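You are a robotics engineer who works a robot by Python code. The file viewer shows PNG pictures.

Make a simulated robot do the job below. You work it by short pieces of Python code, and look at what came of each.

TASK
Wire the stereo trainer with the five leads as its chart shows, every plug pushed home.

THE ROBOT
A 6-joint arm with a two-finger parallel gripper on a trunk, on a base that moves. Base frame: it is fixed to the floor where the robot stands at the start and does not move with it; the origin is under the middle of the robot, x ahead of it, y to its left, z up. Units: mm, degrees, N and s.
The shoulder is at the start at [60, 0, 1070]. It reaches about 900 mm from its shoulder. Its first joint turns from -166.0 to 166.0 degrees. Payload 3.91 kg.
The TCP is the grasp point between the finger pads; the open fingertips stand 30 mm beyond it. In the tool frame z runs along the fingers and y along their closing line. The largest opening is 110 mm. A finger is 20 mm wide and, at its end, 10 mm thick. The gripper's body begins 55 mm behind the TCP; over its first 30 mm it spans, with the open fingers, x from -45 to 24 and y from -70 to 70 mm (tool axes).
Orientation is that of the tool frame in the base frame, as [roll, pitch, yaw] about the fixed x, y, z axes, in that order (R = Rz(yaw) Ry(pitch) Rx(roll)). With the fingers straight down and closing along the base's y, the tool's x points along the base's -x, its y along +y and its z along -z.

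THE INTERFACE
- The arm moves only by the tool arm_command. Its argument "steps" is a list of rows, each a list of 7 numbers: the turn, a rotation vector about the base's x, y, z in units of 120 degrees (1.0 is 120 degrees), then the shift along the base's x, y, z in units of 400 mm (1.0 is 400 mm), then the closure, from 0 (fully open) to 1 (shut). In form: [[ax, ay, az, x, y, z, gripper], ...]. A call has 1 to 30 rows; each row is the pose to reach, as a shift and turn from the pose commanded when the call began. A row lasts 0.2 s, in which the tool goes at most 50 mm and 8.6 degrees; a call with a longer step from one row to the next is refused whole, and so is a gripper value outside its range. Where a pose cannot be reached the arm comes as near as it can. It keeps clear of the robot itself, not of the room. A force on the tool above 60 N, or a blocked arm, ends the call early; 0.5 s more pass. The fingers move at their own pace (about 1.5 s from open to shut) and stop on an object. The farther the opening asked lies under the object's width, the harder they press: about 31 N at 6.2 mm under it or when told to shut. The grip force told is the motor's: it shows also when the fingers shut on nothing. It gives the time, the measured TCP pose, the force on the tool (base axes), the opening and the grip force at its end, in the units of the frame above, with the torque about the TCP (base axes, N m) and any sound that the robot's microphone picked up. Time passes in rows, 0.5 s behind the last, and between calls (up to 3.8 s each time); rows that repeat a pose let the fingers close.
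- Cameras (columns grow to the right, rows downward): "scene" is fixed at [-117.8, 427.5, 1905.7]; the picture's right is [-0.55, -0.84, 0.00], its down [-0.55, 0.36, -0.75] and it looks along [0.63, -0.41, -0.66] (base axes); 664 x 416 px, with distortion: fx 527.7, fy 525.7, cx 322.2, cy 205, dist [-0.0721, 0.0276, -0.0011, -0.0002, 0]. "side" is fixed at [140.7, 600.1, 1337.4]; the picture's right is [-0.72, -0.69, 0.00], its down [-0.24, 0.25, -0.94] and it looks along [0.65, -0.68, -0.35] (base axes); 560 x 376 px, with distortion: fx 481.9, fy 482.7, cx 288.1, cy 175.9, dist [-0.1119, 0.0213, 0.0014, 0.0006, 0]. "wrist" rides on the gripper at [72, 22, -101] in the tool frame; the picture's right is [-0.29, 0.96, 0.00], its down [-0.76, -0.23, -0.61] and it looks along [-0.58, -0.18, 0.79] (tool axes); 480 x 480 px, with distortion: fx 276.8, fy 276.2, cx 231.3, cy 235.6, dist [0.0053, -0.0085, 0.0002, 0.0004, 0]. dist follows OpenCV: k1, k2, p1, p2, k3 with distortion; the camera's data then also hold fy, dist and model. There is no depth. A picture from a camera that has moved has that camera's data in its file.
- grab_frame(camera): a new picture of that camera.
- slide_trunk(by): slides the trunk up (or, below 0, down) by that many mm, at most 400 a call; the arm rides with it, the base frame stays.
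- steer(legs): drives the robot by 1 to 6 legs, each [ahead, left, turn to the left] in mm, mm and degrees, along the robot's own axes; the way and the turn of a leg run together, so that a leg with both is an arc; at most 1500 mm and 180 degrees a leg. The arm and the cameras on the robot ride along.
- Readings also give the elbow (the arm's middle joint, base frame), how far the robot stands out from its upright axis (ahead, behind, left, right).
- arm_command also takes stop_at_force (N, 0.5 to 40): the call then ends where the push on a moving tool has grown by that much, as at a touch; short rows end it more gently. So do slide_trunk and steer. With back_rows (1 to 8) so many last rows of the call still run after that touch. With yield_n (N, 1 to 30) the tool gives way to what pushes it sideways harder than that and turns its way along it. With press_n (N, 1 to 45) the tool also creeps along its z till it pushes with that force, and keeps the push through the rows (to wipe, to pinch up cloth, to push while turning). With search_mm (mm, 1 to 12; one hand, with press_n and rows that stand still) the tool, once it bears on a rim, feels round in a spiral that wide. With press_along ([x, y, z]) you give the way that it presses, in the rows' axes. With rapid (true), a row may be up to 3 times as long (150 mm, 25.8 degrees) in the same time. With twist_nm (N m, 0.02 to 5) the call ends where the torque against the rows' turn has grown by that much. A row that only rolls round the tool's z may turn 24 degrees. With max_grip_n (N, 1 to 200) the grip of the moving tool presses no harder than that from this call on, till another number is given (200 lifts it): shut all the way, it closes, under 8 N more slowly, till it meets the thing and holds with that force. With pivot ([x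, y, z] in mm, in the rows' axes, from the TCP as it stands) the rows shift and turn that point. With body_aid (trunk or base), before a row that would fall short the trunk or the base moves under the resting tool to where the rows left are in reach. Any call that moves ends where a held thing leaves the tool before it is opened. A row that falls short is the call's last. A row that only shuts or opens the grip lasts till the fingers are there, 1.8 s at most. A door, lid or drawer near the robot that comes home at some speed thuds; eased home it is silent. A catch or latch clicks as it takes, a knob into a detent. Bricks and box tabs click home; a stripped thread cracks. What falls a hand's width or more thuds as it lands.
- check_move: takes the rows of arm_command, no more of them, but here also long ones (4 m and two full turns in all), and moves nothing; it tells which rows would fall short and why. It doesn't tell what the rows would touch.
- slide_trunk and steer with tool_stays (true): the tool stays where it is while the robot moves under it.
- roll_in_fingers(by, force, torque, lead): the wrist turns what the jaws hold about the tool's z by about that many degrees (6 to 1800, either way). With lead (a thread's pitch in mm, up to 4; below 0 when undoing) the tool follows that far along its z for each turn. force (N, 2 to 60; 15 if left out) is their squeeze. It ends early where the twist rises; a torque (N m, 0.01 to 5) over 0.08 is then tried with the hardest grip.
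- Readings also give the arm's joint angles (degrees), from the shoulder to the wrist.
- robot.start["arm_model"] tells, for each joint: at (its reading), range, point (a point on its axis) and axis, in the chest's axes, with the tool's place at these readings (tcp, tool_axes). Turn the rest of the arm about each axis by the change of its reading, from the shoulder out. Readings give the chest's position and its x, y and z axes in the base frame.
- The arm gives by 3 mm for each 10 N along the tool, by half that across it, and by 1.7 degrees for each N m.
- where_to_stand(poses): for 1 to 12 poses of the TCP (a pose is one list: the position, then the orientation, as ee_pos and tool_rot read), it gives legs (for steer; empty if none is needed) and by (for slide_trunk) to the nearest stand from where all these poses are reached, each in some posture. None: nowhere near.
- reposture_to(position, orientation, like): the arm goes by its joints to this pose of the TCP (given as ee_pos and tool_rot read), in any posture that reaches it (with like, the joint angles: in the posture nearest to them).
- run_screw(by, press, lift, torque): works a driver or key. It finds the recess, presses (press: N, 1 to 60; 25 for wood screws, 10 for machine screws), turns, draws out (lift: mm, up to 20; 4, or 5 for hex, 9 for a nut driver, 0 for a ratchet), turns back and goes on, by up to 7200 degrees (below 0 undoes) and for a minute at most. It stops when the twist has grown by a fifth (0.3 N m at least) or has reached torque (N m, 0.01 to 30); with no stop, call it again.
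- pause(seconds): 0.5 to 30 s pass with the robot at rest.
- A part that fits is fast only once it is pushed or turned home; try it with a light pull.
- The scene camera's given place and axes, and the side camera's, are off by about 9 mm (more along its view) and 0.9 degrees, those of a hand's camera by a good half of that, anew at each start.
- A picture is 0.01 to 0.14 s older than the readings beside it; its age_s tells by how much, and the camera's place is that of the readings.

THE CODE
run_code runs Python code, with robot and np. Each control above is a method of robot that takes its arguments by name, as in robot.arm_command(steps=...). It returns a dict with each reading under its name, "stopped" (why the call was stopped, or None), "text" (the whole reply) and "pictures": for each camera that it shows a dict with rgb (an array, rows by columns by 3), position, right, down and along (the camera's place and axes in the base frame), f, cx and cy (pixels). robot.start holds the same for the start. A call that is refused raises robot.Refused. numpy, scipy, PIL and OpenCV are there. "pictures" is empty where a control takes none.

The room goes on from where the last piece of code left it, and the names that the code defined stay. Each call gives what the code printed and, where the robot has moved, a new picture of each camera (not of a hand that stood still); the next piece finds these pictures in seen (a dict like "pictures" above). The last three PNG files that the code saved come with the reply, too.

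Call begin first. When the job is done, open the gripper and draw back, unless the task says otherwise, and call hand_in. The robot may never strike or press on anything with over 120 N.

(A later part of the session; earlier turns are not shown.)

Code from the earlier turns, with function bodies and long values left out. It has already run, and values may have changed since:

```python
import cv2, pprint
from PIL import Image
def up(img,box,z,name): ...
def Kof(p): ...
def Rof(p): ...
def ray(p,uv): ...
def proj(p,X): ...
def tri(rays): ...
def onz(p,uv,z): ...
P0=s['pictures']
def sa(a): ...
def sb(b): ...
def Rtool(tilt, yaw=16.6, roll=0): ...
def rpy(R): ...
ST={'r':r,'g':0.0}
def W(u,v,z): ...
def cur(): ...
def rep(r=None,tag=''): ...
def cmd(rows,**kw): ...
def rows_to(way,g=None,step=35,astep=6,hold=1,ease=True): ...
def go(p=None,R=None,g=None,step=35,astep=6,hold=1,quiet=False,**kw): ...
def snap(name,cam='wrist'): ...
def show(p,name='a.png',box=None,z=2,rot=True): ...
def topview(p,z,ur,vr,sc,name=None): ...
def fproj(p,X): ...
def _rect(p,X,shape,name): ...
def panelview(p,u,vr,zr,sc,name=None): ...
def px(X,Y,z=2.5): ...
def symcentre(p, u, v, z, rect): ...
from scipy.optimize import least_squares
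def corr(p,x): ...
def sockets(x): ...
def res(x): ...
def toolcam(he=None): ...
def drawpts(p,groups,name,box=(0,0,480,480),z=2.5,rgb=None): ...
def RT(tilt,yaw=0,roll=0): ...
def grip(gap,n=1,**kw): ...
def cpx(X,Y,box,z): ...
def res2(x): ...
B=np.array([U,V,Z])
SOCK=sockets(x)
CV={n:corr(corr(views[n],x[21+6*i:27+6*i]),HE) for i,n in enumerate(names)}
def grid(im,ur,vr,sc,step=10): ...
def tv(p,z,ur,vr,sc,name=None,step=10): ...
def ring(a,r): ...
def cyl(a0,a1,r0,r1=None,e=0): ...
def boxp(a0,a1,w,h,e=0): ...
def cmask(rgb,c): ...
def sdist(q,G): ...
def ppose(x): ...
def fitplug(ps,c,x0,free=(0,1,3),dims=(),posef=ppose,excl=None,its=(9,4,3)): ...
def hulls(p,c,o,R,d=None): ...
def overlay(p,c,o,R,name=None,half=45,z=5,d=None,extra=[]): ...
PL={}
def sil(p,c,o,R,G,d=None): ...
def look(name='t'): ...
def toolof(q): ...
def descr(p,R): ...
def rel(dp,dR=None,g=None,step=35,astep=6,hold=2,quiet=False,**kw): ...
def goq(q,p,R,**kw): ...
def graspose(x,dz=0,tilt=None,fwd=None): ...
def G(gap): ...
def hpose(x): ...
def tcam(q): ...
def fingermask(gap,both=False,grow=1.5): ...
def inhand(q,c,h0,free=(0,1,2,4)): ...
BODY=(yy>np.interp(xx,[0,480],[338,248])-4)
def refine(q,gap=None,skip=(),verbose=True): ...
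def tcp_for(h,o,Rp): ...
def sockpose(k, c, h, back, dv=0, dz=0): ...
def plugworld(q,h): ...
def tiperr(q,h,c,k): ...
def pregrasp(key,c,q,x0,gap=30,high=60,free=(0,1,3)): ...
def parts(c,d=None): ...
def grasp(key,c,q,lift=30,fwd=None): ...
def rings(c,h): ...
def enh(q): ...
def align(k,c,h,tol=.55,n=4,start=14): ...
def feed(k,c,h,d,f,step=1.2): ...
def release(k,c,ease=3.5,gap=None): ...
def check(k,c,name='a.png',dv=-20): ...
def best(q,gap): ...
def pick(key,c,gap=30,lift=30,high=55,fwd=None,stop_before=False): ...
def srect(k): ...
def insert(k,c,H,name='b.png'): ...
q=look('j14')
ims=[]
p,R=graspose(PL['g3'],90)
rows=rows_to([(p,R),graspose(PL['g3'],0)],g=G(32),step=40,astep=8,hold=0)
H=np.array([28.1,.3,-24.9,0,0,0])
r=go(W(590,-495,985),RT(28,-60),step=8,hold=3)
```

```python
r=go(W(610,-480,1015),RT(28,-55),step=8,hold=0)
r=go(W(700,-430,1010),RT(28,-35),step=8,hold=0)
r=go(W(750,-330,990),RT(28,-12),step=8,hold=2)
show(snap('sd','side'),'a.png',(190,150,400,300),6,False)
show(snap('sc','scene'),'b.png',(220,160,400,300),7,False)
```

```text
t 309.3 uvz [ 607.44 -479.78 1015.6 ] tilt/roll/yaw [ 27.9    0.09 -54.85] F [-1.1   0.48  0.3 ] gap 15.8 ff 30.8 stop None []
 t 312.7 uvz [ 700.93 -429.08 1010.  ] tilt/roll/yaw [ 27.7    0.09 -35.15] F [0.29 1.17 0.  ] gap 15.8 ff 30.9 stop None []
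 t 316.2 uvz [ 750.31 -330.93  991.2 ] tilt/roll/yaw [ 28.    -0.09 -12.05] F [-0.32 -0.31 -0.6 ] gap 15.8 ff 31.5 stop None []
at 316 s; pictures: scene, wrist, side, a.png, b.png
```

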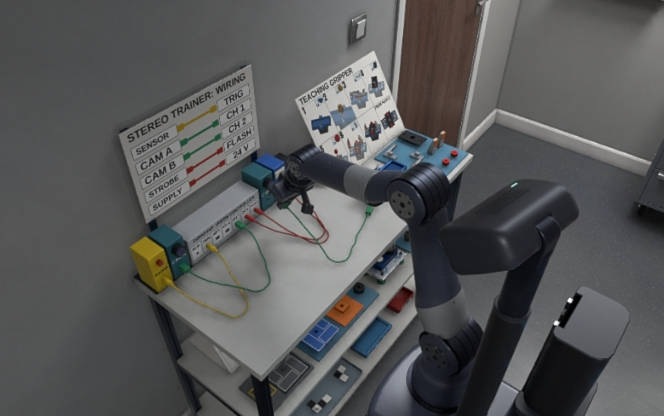

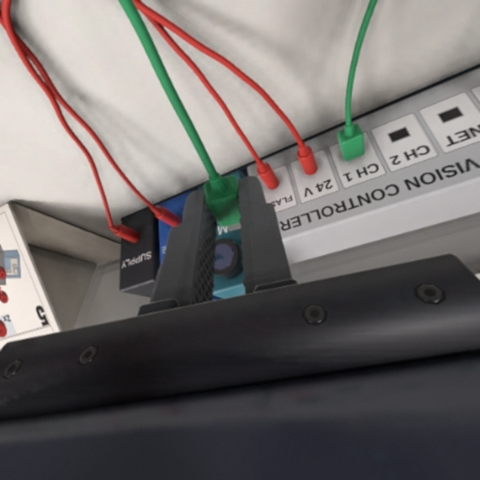

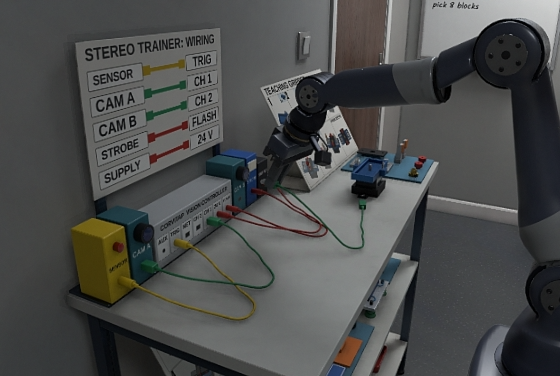

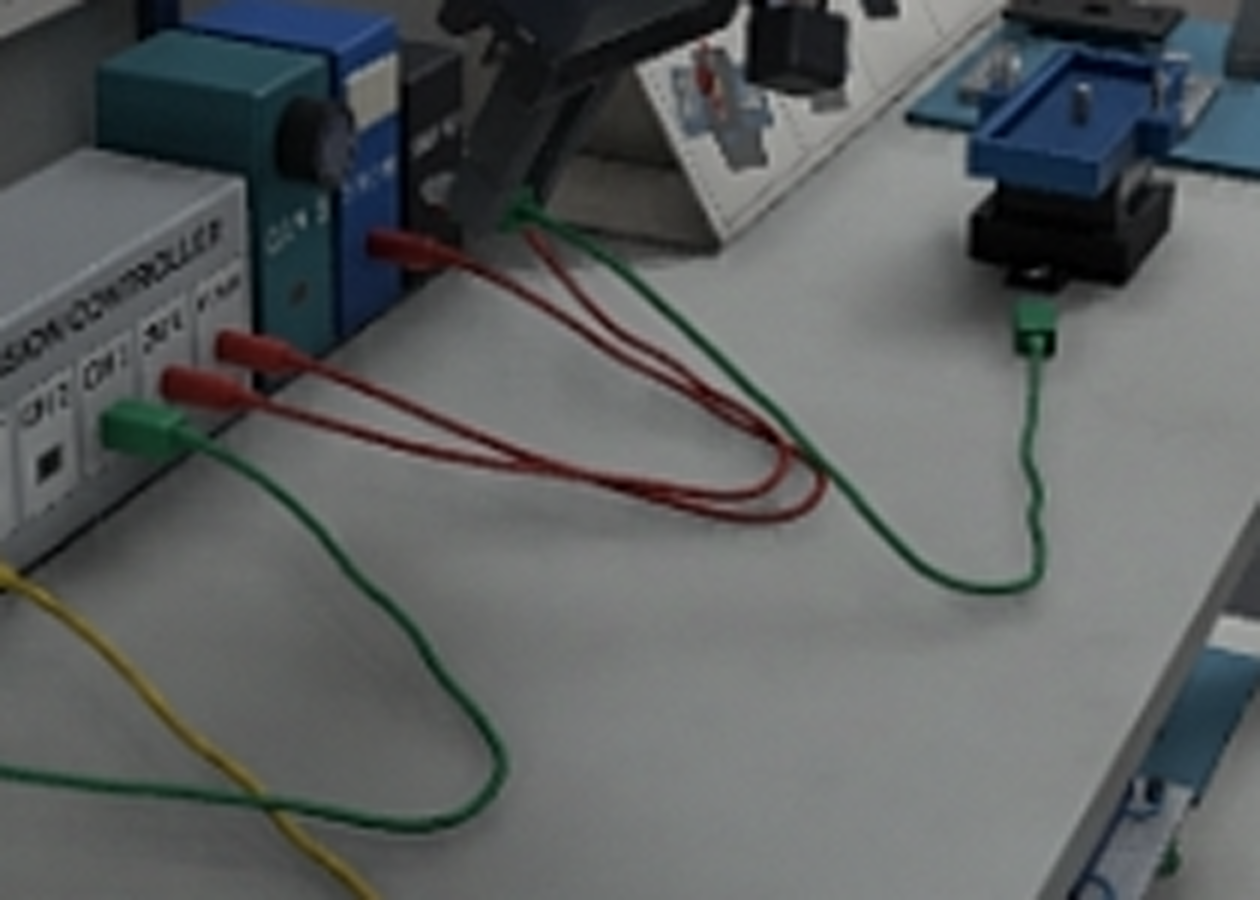

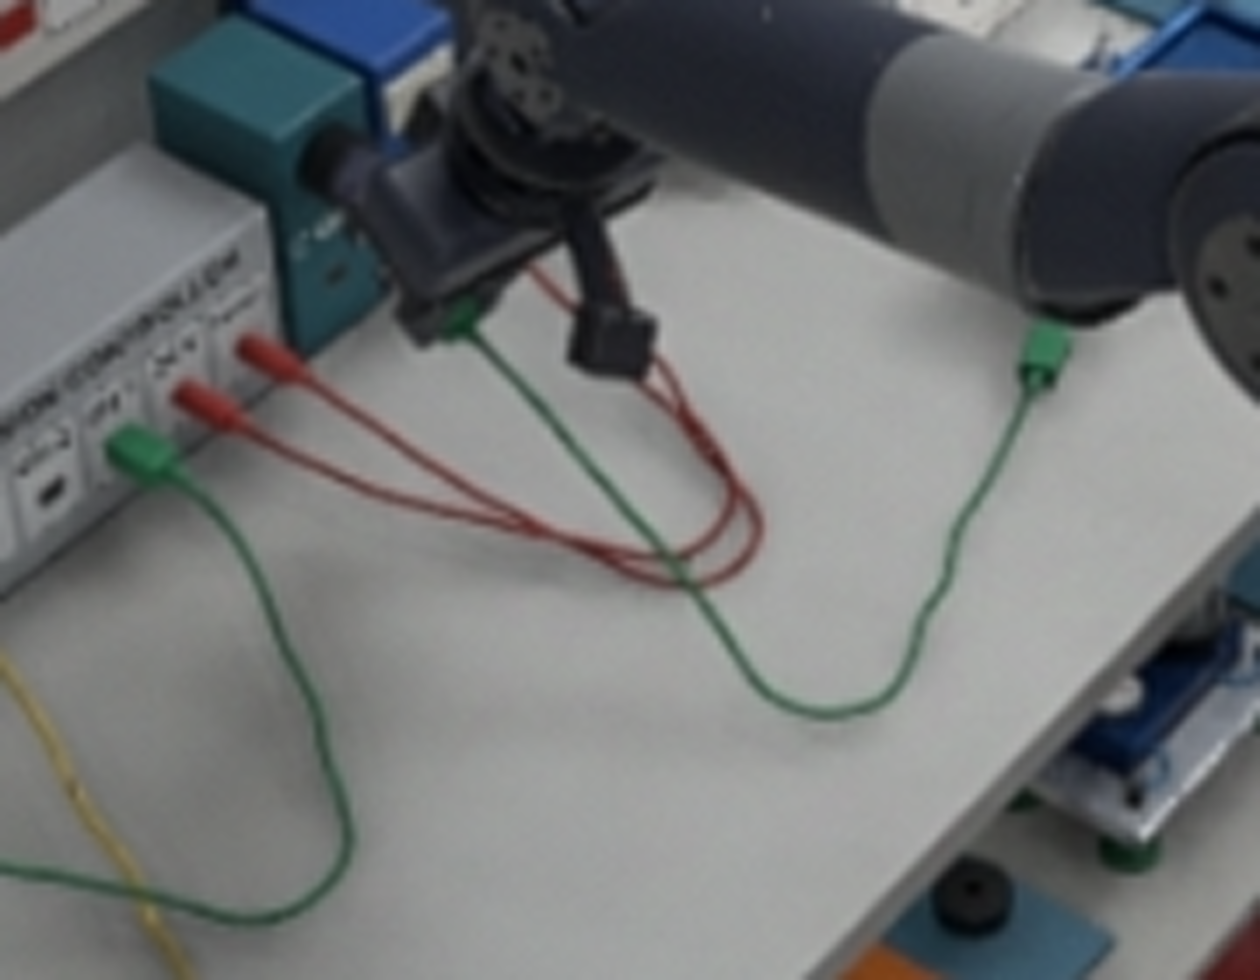

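```python
r=go(W(800,-217,945),RT(28),step=8,hold=0)
r=go(W(812,-217,918),RT(28),step=6,hold=0)
ok=insert('CH2','g',H)
```

```text
t 320.0 uvz [ 798.37 -216.08  941.7 ] tilt/roll/yaw [28.1  -0.18  0.01] F [0.82 0.57 0.5 ] gap 15.8 ff 31.0 stop None []
 t 321.8 uvz [ 812.92 -215.83  918.9 ] tilt/roll/yaw [28.1  -0.09  0.05] F [ 0.44 -0.57  0.  ] gap 15.8 ff 30.5 stop None []
 t 322.8 uvz [ 821.13 -218.71  914.  ] tilt/roll/yaw [28.1  -0.09  0.05] F [-0.22 -0.03  0.  ] gap 15.8 ff 30.9 stop None []
tip-socket [-13.91  -1.56  -0.48] yaw,pitch,roll [-0.08  0.02 -0.1 ]
tip-socket [-9.86  0.05  0.3 ] yaw,pitch,roll [-0.03 -0.32  0.28]
 t 327.4 uvz [ 837.83 -216.45  914.8 ] tilt/roll/yaw [27.4   0.27 -0.06] F [-3.61 -0.68 -0.1 ] gap 15.8 ff 31.2 stop None []
tip-socket [ 5.14  0.83 -0.21] yaw,pitch,roll [-0.04 -0.51  0.25]
 t 330.0 uvz [ 846.34 -216.58  915.3 ] tilt/roll/yaw [27.1   0.09 -0.15] F [-11.51  -0.33  -0.2 ] gap 15.8 ff 31.5 stop None ['heard: snap']
tip-socket [12.01  0.16  0.24] yaw,pitch,roll [-0.05 -1.    0.21]
seated True
at 330 s; pictures: scene, wrist, side, b.png
```

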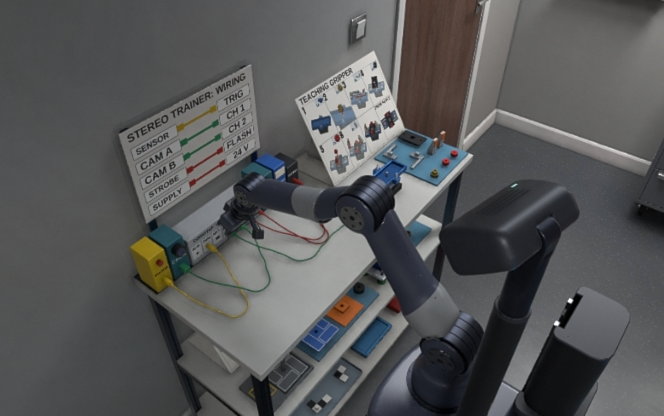

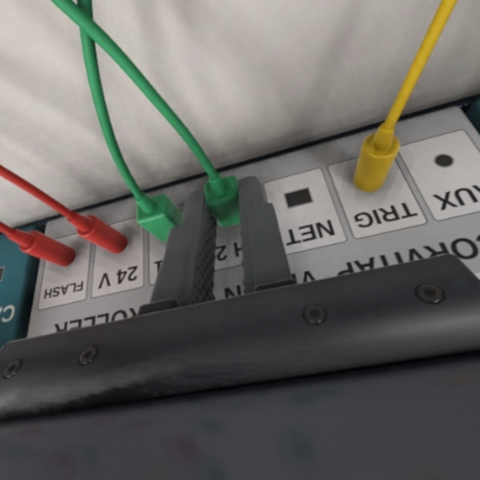

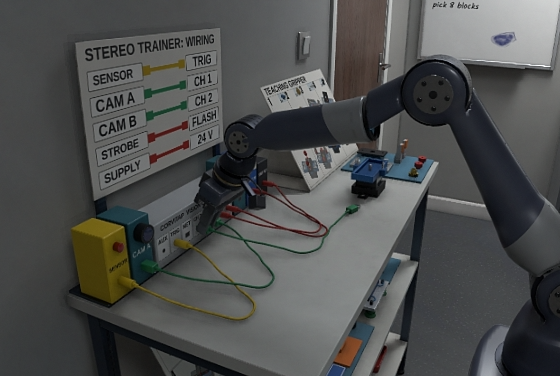

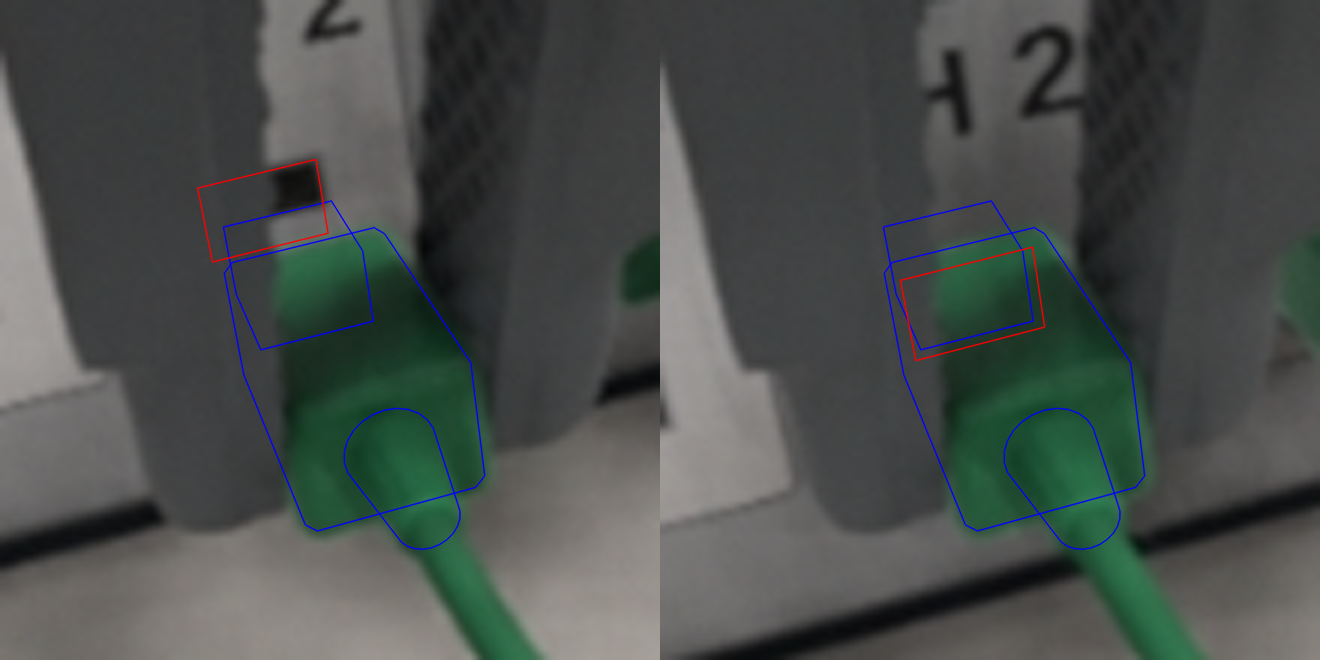

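```python
release('CH2','g',ease=4,gap=21); q=check('CH2','g')
r=go(W(720,-350,1000),RT(-3),hold=0,quiet=True)
r=go(W(660,-490,985),RT(-10),hold=4); q=look('j15')
tv(q,856.6,(560,720),(-620,-420),6,'c.png',10);
```

```text
t 330.8 uvz [ 846.21 -216.65  915.  ] tilt/roll/yaw [27.5   0.27  0.04] F [-2.49  1.06 -0.6 ] gap 15.8 ff 30.6 stop None []
 t 332.7 uvz [ 834.13 -217.73  939.3 ] tilt/roll/yaw [27.8   0.18  0.19] F [-0.89 -0.12 -0.1 ] gap 20.8 ff 0.1 stop None []
 t 335.6 uvz [ 796.51 -234.03  963.9 ] tilt/roll/yaw [-2.8 -0.1 -0.1] F [ 0.29  0.22 -1.  ] gap 109.7 ff 0.0 stop None []
refine [('NET', -0.18, 0.48)] shift [-0.2   0.1  -0.15] res 0.015
 t 339.0 uvz [ 661.98 -488.95  985.3 ] tilt/roll/yaw [-10.4    0.2    0.06] F [-0.67 -0.72  0.8 ] gap 109.7 ff 0.1 stop None []
at 339 s; pictures: scene, wrist, side, a.png, c.png
```

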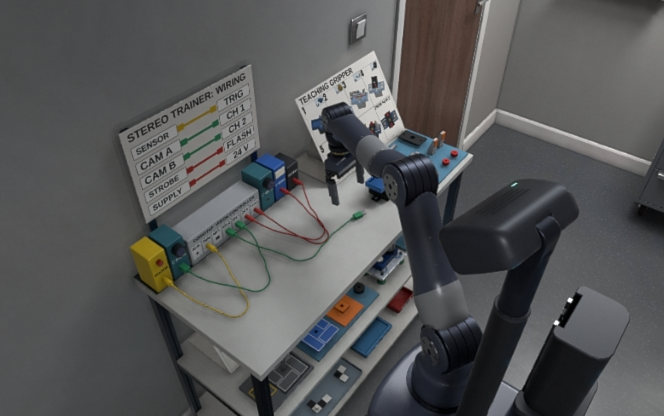

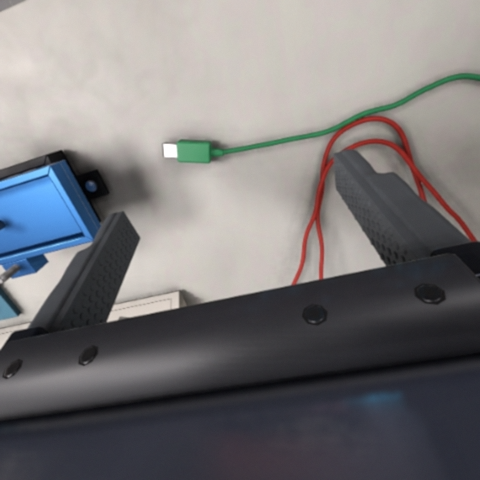

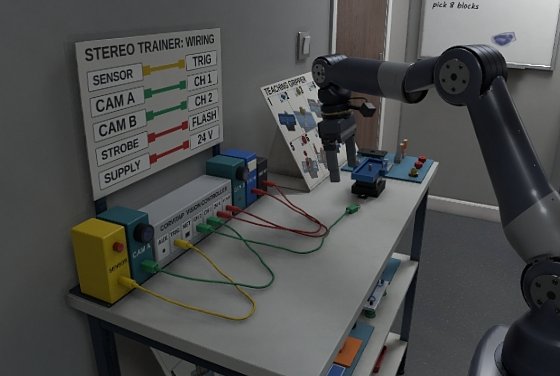

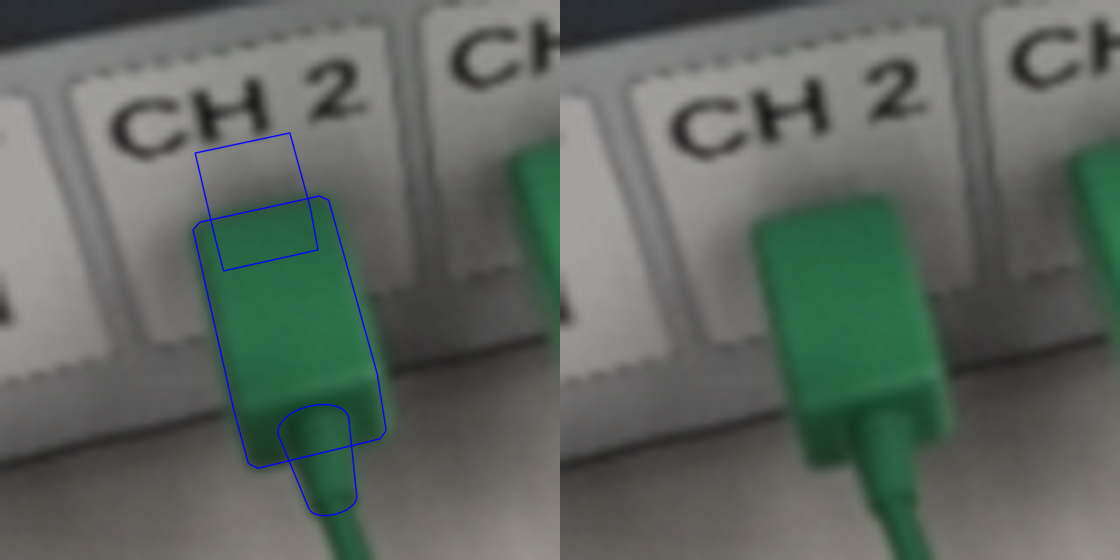

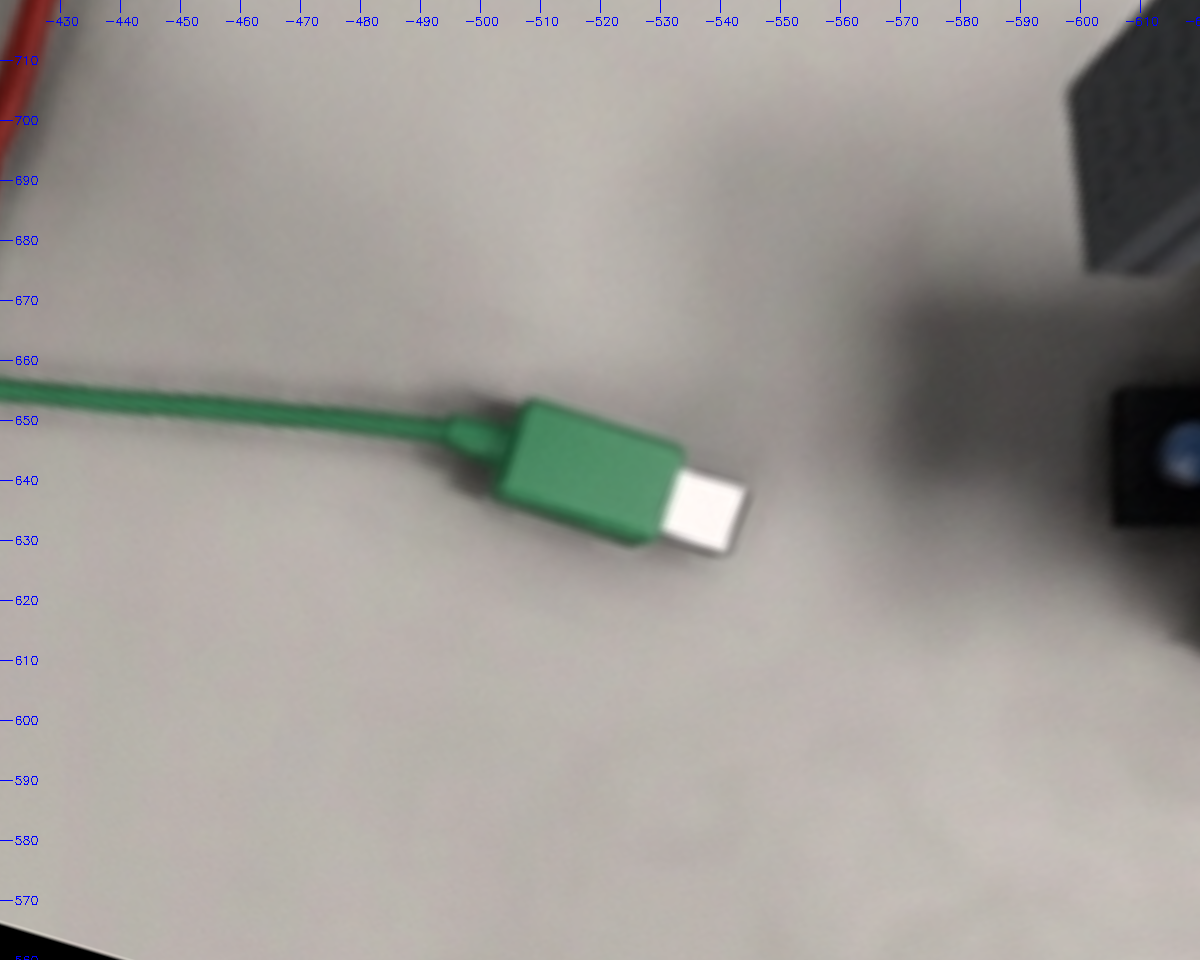

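```python
x,d,e=fitplug([q],'g',[637,-529,856.6,-108,0,0]); print(x,e); PL['g4']=x
p,R=graspose(x,95)
rows=rows_to([(p,R),graspose(x,0)],g=G(32),step=40,astep=8,hold=0)
t=robot.check_move(steps=[[float(a) for a in r_] for r_ in rows])['text']; print(t)
if 'every row' in t:
    r=go(p,R,g=G(32)); print(r['joint angles'])
    h=pick('g4','g',gap=32,lift=25)
```

```text
[ 637.16 -529.83  856.6  -107.86    0.      0.  ] 0.11978017253076333
every row is in reach
 t 343.5 uvz [ 643.79 -504.02  975.2 ] tilt/roll/yaw [  28.2    -0.44 -107.84] F [-0.7   0.13 -0.2 ] gap 32.3 ff 0.1 stop None []
[17.9, 34.5, 0.0, 66.3, -28.7, 79.9, 93.3]
no sockets
near [ 637.42 -531.77  856.6  -108.86    0.      0.  ] 0.158 top [ 637.16 -529.83  856.6  -107.86    0.      0.  ]
no sockets
 t 348.9 uvz [ 645.85 -503.24  881.8 ] tilt/roll/yaw [  27.4    -0.09 -107.95] F [ 0.34 -0.86  0.8 ] gap 32.3 ff 0.6 stop None []
 t 349.9 uvz [ 646.41 -504.38  880.5 ] tilt/roll/yaw [  27.5    -0.09 -107.85] F [-0.73 -1.23  1.6 ] gap 16.3 ff 30.8 stop None []
no sockets
expected in hand [ 27.41  -0.81 -24.1 ] [-0.05  0.49  0.03]
 t 351.2 uvz [ 646.   -503.71  905.8 ] tilt/roll/yaw [  27.5   -0.  -107.8] F [ 0.44 -0.26 -1.2 ] gap 16.3 ff 31.1 stop None []
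inhand [ 27.41   0.   -24.7    0.     0.49   0.  ] 0.328
at 351 s; pictures: scene, wrist, side, a.png, b.png
```

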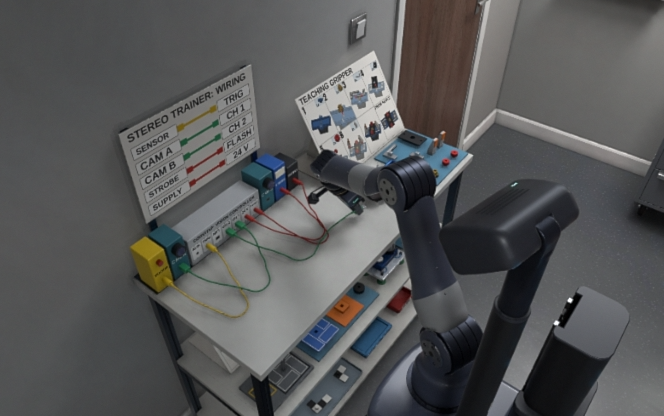

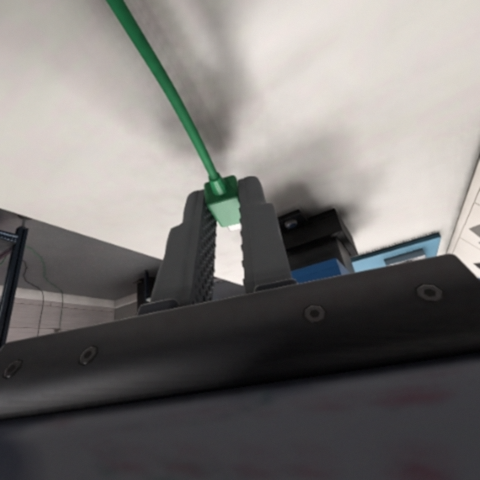

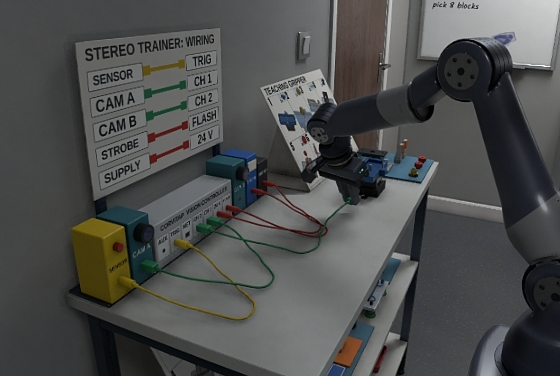

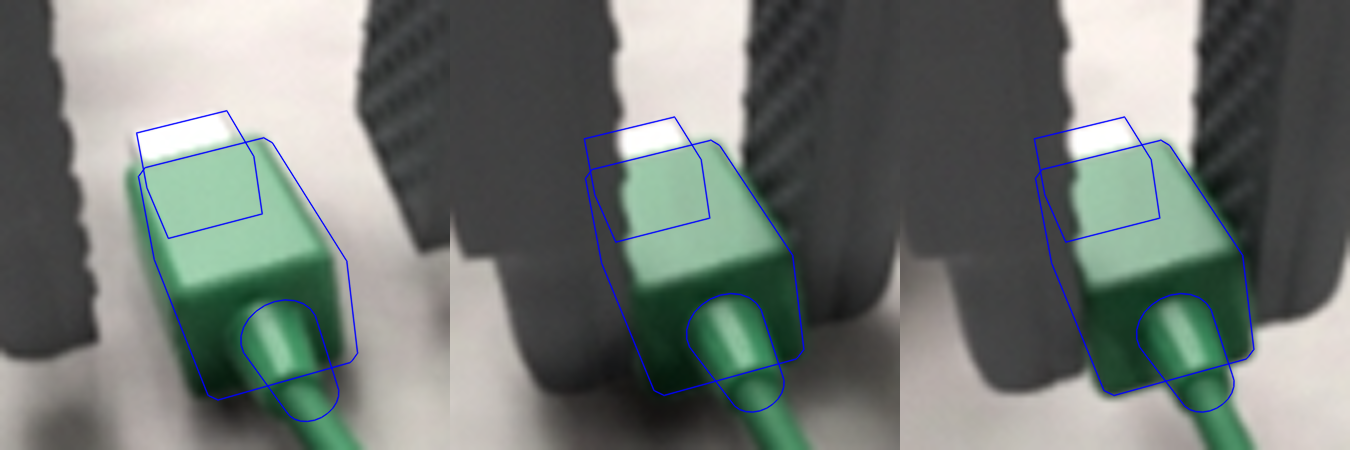

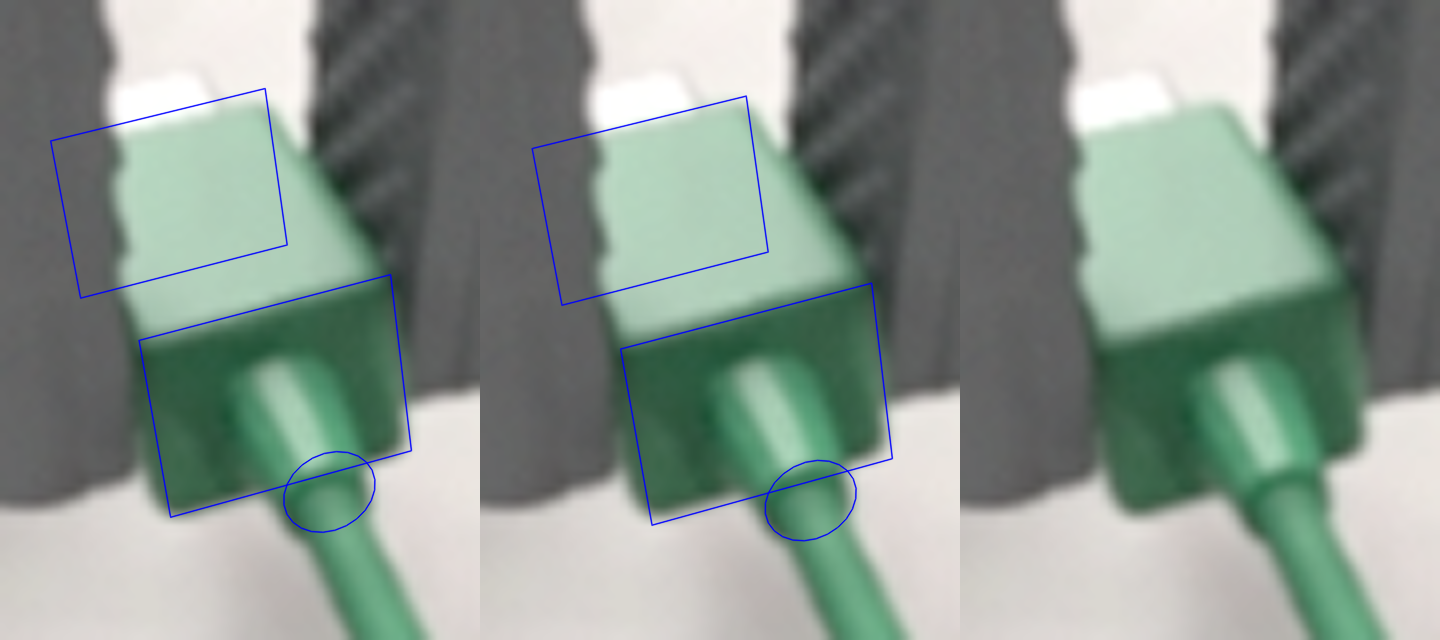

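```python
H=np.array([28.0,.3,-24.8,0,.3,0])
r=go(W(660,-490,965),RT(28,-90),step=8,astep=4,hold=0)
r=go(W(720,-450,975),RT(28,-45),step=8,astep=4,hold=0)
r=go(W(790,-390,950),RT(28,0),step=8,astep=4,hold=0)
r=go(W(812,-385,920),RT(28,0),step=6,hold=3)
q=look('m1'); UP=(B@SOCK['CAMB'])[0]
ims=[grid(panelview(p_,UP,(-540,-230),(870,945),4),(870,945),(-540,-230),4) for p_ in (CV['c9'],CV['c10'],q)]
Image.fromarray(np.vstack(ims)).save('a.png')
```

```text
t 353.3 uvz [ 658.31 -490.14  964.5 ] tilt/roll/yaw [ 27.9   -0.09 -90.35] F [-1.43 -0.47  0.6 ] gap 16.3 ff 30.9 stop None []
 t 356.0 uvz [ 720.95 -449.48  975.2 ] tilt/roll/yaw [ 28.4   -0.18 -44.9 ] F [-0.1  -0.28  0.  ] gap 16.3 ff 30.6 stop None []
 t 359.0 uvz [ 790.58 -389.75  950.3 ] tilt/roll/yaw [27.7   0.35  0.39] F [-0.48 -0.47 -0.3 ] gap 16.3 ff 30.3 stop None []
 t 361.0 uvz [ 812.6  -386.75  918.7 ] tilt/roll/yaw [27.9  -0.09 -0.25] F [ 0.06 -0.13  0.6 ] gap 16.3 ff 30.9 stop None []
at 361 s; pictures: scene, wrist, side, a.png
```

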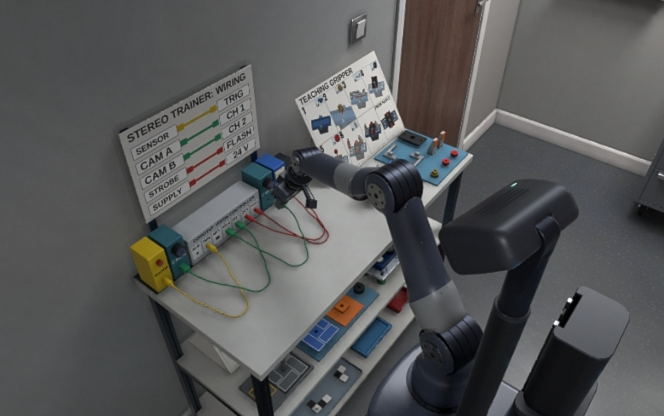

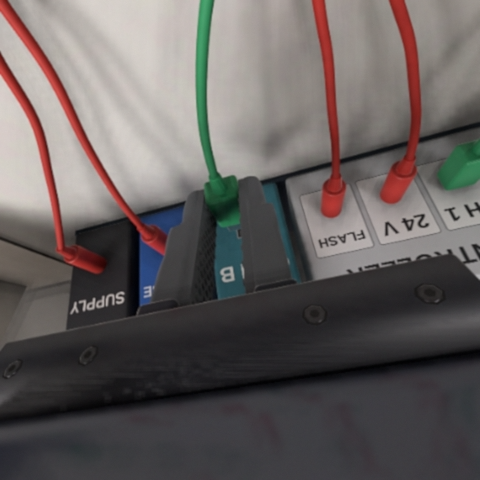

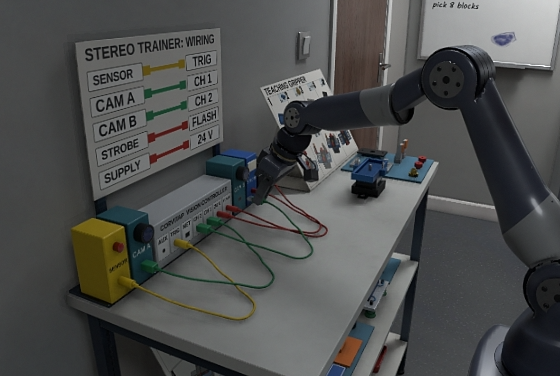

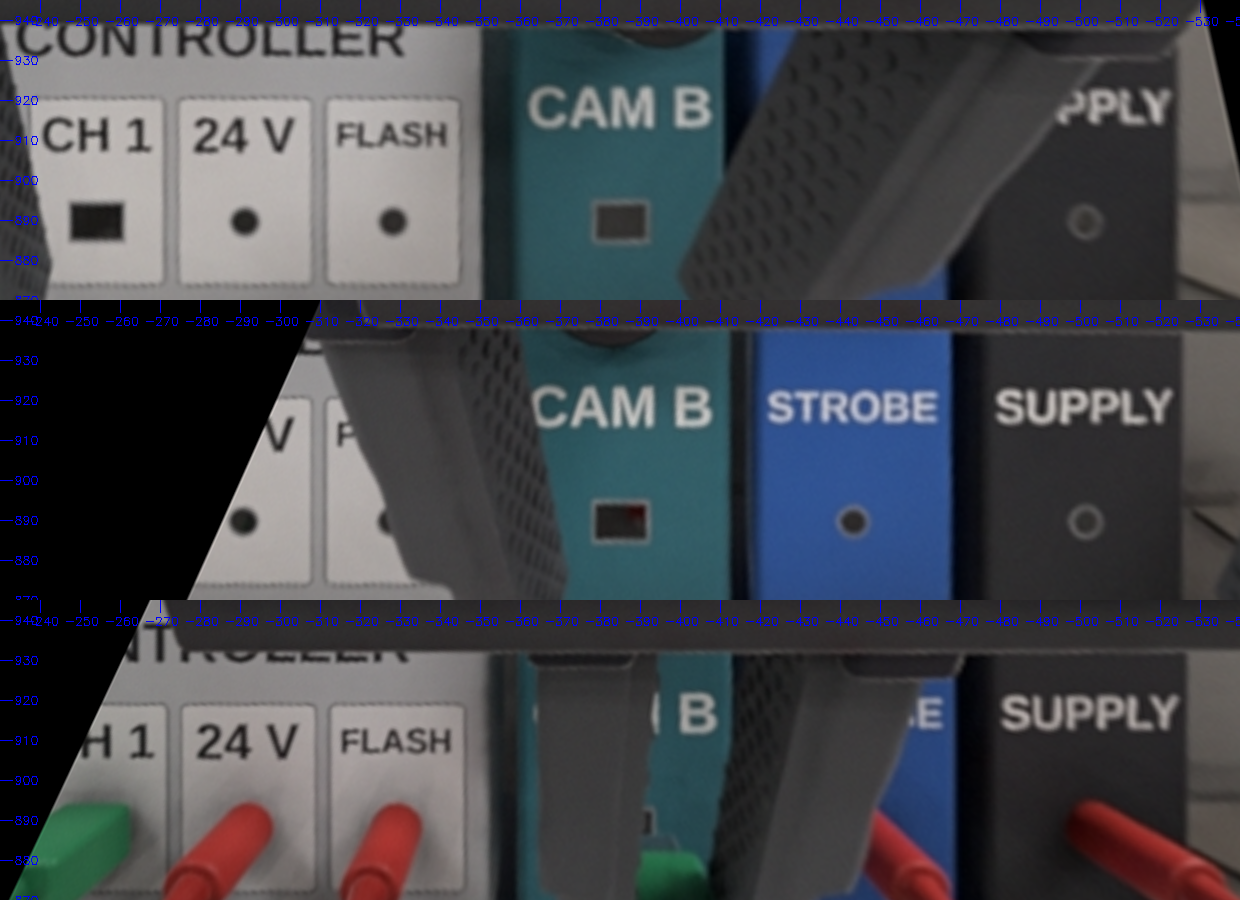

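```python
LAB=[('c9',-291,911,14,6.5),('c9',-328,911,15,6),('c10',-501,918,23,6.5),('c10',-443,918,22,6),('c9',-385,918,24,7),('c9',-254,911,14,6.5),
('c7',-106,911,15,6.5),('c7',-143,911,15,6.5),('c7',-180,911,15,6.5),('c7',-217,911,15,6.5),('c8',-49,918,24,7)]
refine_old=refine
def refine(q,gap=None,skip=(),verbose=True):
    gap=ST['r']['finger_gap'] if gap is None else gap
    ex=fingermask(gap,True,2)|BODY; ob=[]; sc=5; m=4
    for n,v,z,a,b in LAB:
        c=fproj(q,np.array([W(UP,v+i*a,z+j*b) for i in(-1,-.5,0,.5,1) for j in(-1,0,1)]))
        if c.min()<2 or c.max()>477 or ((W(UP,v,z)-q['position'])@q['along'])<20: continue
        if ex[c[:,1].astype(int),c[:,0].astype(int)].any(): continue
        T=panelview(CV[n],UP,(v-a,v+a),(z-b,z+b),sc).astype(np.float32).mean(2)
        I=panelview(q,UP,(v-a-m,v+a+m),(z-b-m,z+b+m),sc).astype(np.float32).mean(2)
        E=cv2.matchTemplate(I,T,cv2.TM_CCOEFF_NORMED); i,j=np.unravel_index(E.argmax(),E.shape)
        if E.max()<.8 or not(0<i<E.shape[0]-1 and 0<j<E.shape[1]-1): continue
        fi=.5*(E[i-1,j]-E[i+1,j])/(E[i-1,j]-2*E[i,j]+E[i+1,j]);fj=.5*(E[i,j-1]-E[i,j+1])/(E[i,j-1]-2*E[i,j]+E[i,j+1])
        dv=m-(j+fj)/sc;dz=m-(i+fi)/sc
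        ob.append((W(UP,v,z),fproj(q,W(UP,v+dv,z+dz)[None])[0],(v,round(float(dv),2),round(float(dz),2))))
    if not ob: return refine_old(q,gap,skip,verbose)
    f=lambda x:np.concatenate([(fproj(corr(q,x),X[None])[0]-o)/.2 for X,o,_ in ob]+[x/np.array([.7,.7,.7,.08,.08,.08])])
    so=least_squares(f,np.zeros(6),loss='soft_l1');q2=corr(q,so.x)
    if verbose: print('refineL',[d for _,_,d in ob],'shift',B@(q2['position']-q['position']),'res',np.abs(so.fun[:-6]).max().round(1)*.2)
    return q2
q2=refine(q); tiperr(q2,H,'g','CAMB')
ok=insert('CAMB','g',H)
```

```text
refineL [(-291, -0.85, -1.59), (-328, -1.06, -1.58), (-501, -1.46, -1.5)] shift [0.44 1.06 1.29] res 0.12
tip-socket [-22.43  -1.44   5.87] yaw,pitch,roll [-0.22  0.23 -0.06]
 t 362.1 uvz [ 819.47 -384.22  916.2 ] tilt/roll/yaw [27.7  0.   0.3] F [-0.07 -0.51  0.2 ] gap 16.3 ff 30.9 stop None []
tip-socket [-14.83   0.37   1.2 ] yaw,pitch,roll [ 0.25  0.09 -0.07]
tip-socket [-8.66 -0.17 -0.55] yaw,pitch,roll [-0.21  0.09 -0.05]
tip-socket [-6.22 -0.17  0.54] yaw,pitch,roll [-0.28  0.04 -0.09]
tip-socket [-5.31 -0.1   0.59] yaw,pitch,roll [-0.24  0.06 -0.06]
tip-socket [-3.96  0.84 -0.46] yaw,pitch,roll [-0.25  0.11 -0.06]
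 t 368.7 uvz [ 836.99 -384.87  915.2 ] tilt/roll/yaw [27.6  -0.18 -0.49] F [-3.04 -0.87  0.3 ] gap 16.3 ff 31.0 stop None []
tip-socket [ 2.53  0.37 -0.09] yaw,pitch,roll [-0.37 -0.12 -0.1 ]
 t 371.8 uvz [ 846.79 -384.92  914.8 ] tilt/roll/yaw [27.   0.  -0.3] F [-14.96  -0.22   0.6 ] gap 16.3 ff 31.5 stop None ['heard: snap']
tip-socket [12.08  0.07 -0.15] yaw,pitch,roll [-0.3  -0.85 -0.01]
seated True
at 372 s; pictures: scene, wrist, side, b.png
```

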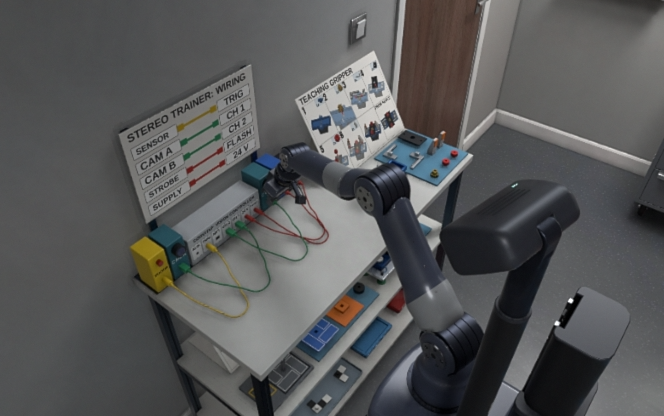

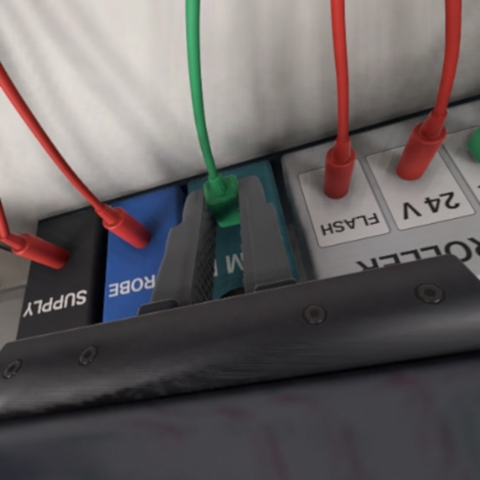

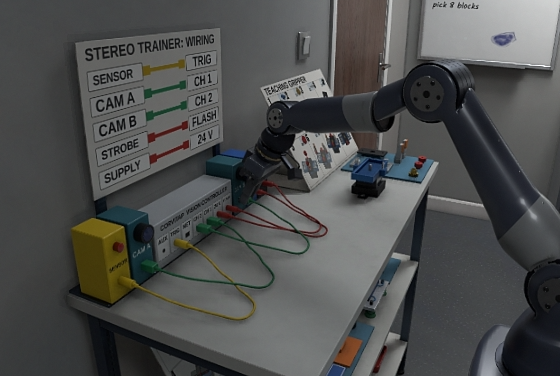

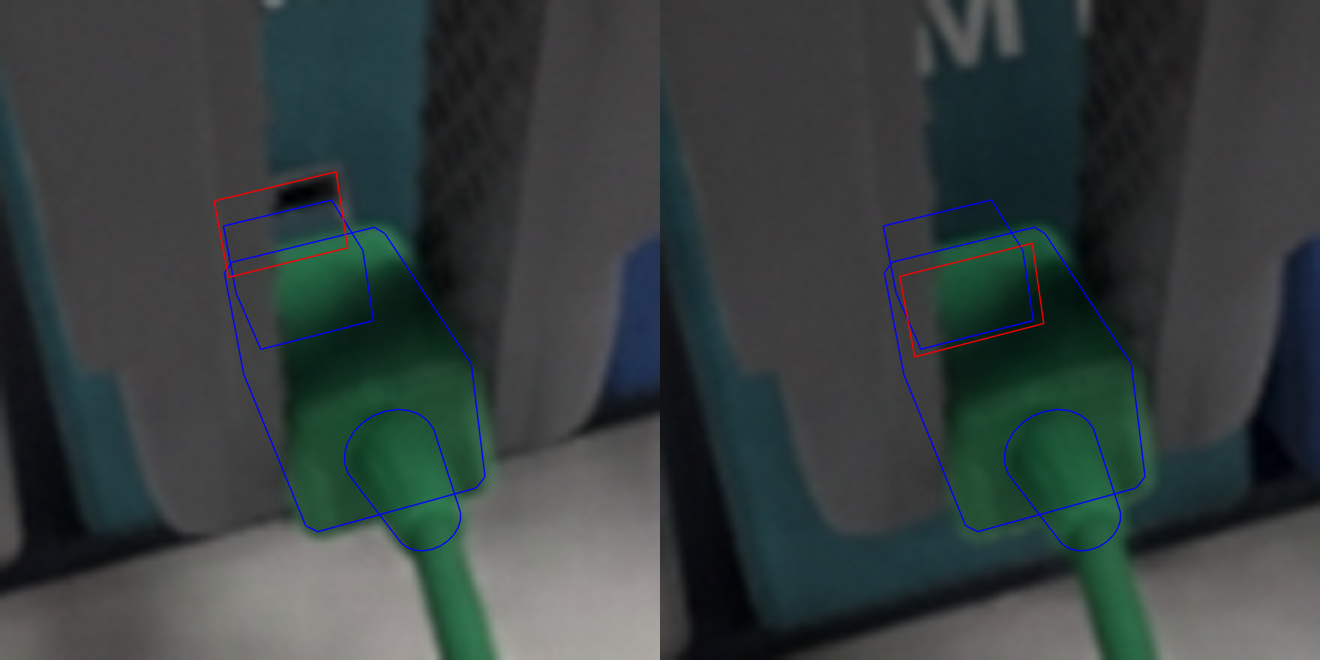

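```python
release('CAMB','g',ease=4.5); q=check('CAMB','g')
COL={'SENSOR':'y','CAMA':'g','TRIG':'y','CH2':'g','CH1':'g','24V':'r','FLASH':'r','CAMB':'g','STROBE':'r','SUPPLY':'r'}
ims={}
for v,ks in ((-475,('STROBE','SUPPLY')),(-395,('CAMB',)),(-322,('24V','FLASH')),(-250,('CH2','CH1')),(-160,('TRIG',)),(-35,('SENSOR','CAMA'))):
    r=go(W(795,v,965),RT(-1),g=0,hold=4,quiet=True); q=refine(look('fin%d'%v),verbose=False)
    for k in ks:
        x=np.array([*(B@SOCK[k]),0,0,0]); ims[k]=overlay(q,COL[k],*ppose(x),None,half=35,z=4)
        if k!='SENSOR':
            xf,d,e=fitplug([q],COL[k],x,free=(0,1),its=(4,3),excl=[fingermask(110,True)]); print(k,'gap to panel',round(x[0]-xf[0],2),'side',round(xf[1]-x[1],2),round(e,2))
ks=list(COL); Image.fromarray(np.vstack([np.hstack([ims[k] for k in ks[:5]]),np.hstack([ims[k] for k in ks[5:]])])).save('b.png')
```

```text
t 372.6 uvz [ 846.57 -384.95  914.5 ] tilt/roll/yaw [27.3  0.  -0.2] F [-4.27 -0.77  0.1 ] gap 16.3 ff 31.0 stop None []
 t 374.8 uvz [ 835.35 -384.42  939.2 ] tilt/roll/yaw [27.7   0.35 -0.21] F [ 0.51  0.57 -0.4 ] gap 21.7 ff 0.1 stop None []
 t 377.5 uvz [ 795.45 -403.43  964.2 ] tilt/roll/yaw [-3.3   0.3  -0.22] F [0.73 0.6  0.2 ] gap 109.2 ff 0.0 stop None []
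no sockets
STROBE gap to panel -0.01 side -0.08 0.16
SUPPLY gap to panel -1.86 side -0.4 0.26
CAMB gap to panel -6.09 side -0.24 0.59
24V gap to panel -0.25 side -0.23 0.08
FLASH gap to panel -0.2 side -0.38 0.08
CH2 gap to panel 0.21 side -0.11 0.14
CH1 gap to panel 0.24 side -0.3 0.11
TRIG gap to panel -0.51 side -0.05 0.09
CAMA gap to panel -6.06 side -0.42 0.6
at 387 s; pictures: scene, wrist, side, a.png, b.png
```

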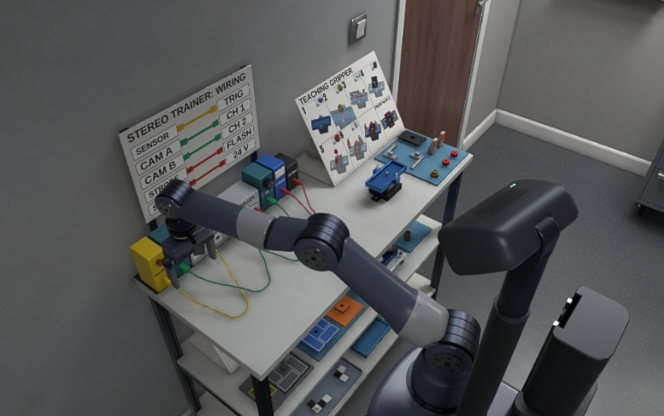

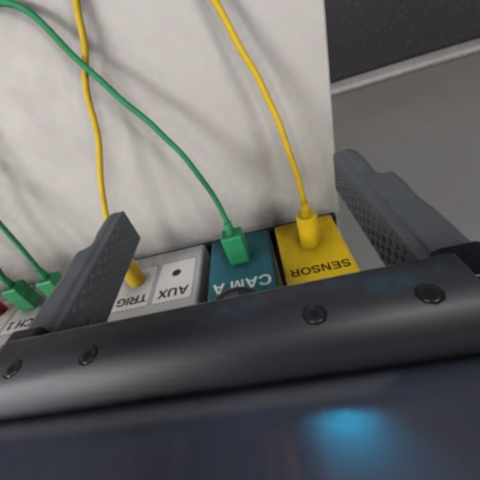

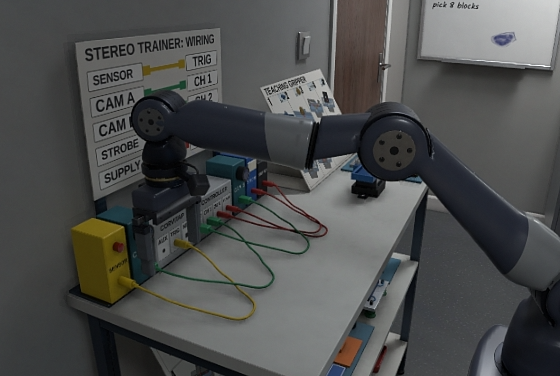

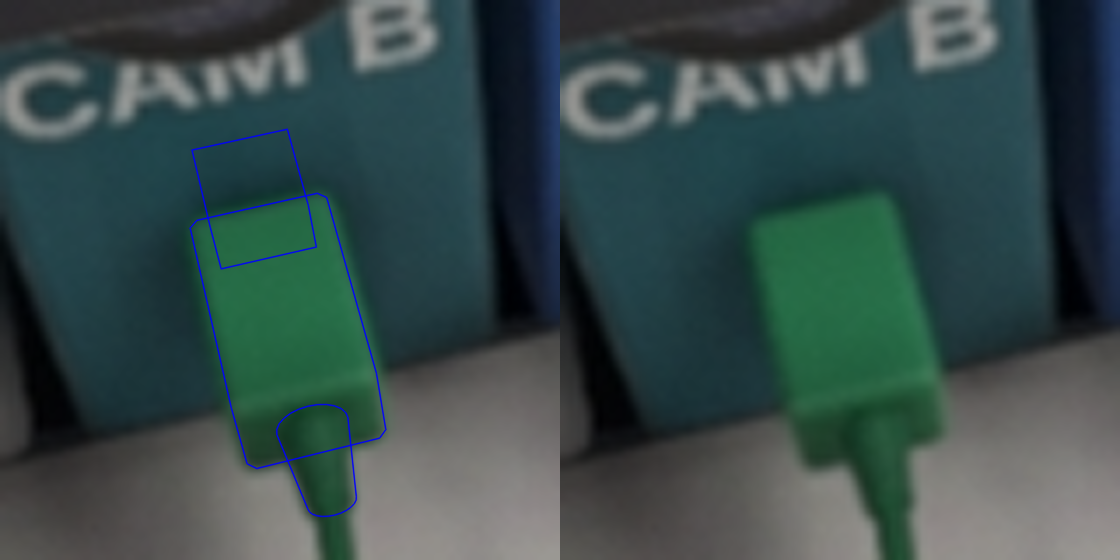

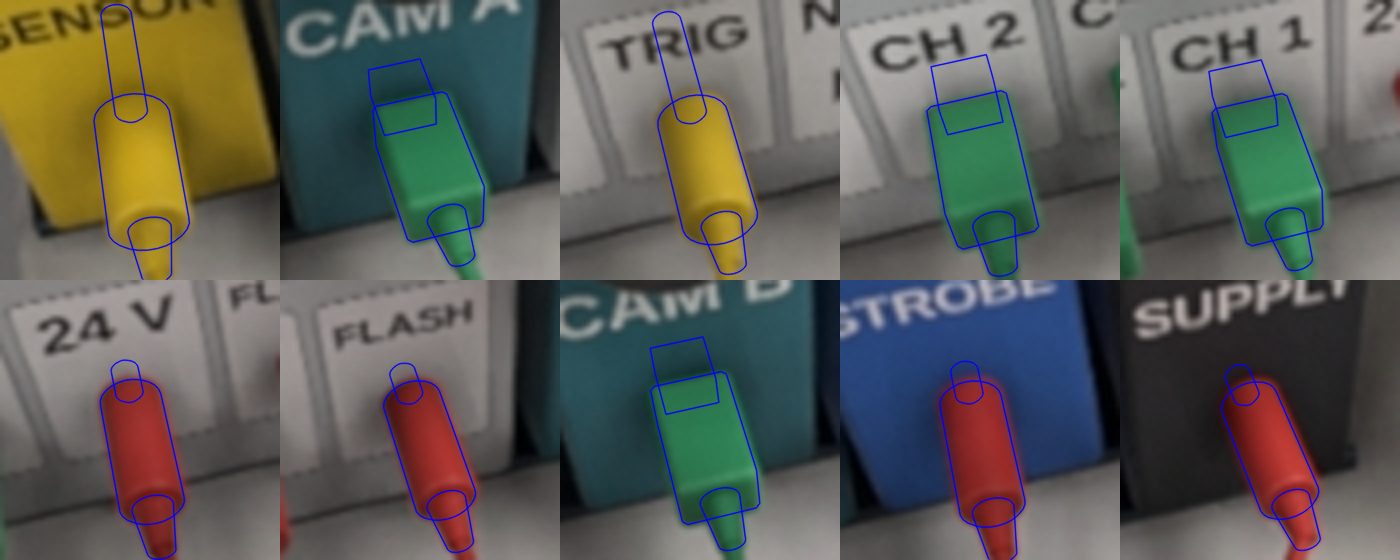

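```python
r=go(W(740,-100,1040),RT(0),hold=0,quiet=True)
r=go(W(680,-250,1130),RT(0),hold=4); q=look('all'); show(q,'a.png',(0,100,480,340),2.8)
r=go(W(520,-400,1200),RT(0),hold=2)
r=robot.pause(seconds=3); ST['r']=r; rep()
sd=snap('sd','side'); sc=snap('sc','scene')
show(sc,'b.png',(120,110,480,340),3.8,False)
Image.fromarray(np.vstack([cv2.resize(p_['rgb'][60:340,60:450],None,fx=2.3,fy=2.3,interpolation=cv2.INTER_CUBIC) for p_ in (P0['side'],sd)])).save('c.png')
```

```text
t 390.1 uvz [ 681.75 -248.71 1133.1 ] tilt/roll/yaw [ 0.3  0.1 -0.1] F [ 0.03 -0.54  0.1 ] gap 109.2 ff 0.1 stop None []
 t 392.7 uvz [ 518.72 -400.98 1196.5 ] tilt/roll/yaw [-0.   0.1 -0. ] F [ 0.57 -0.51 -0.6 ] gap 109.2 ff 0.1 stop None []
 t 395.7 uvz [ 518.63 -400.95 1196.6 ] tilt/roll/yaw [-0.   0.1 -0. ] F [-0.44 -0.38 -0.9 ] gap 109.2 ff 0.1 stop None []
at 396 s; pictures: scene, wrist, side, a.png, b.png, c.png
```

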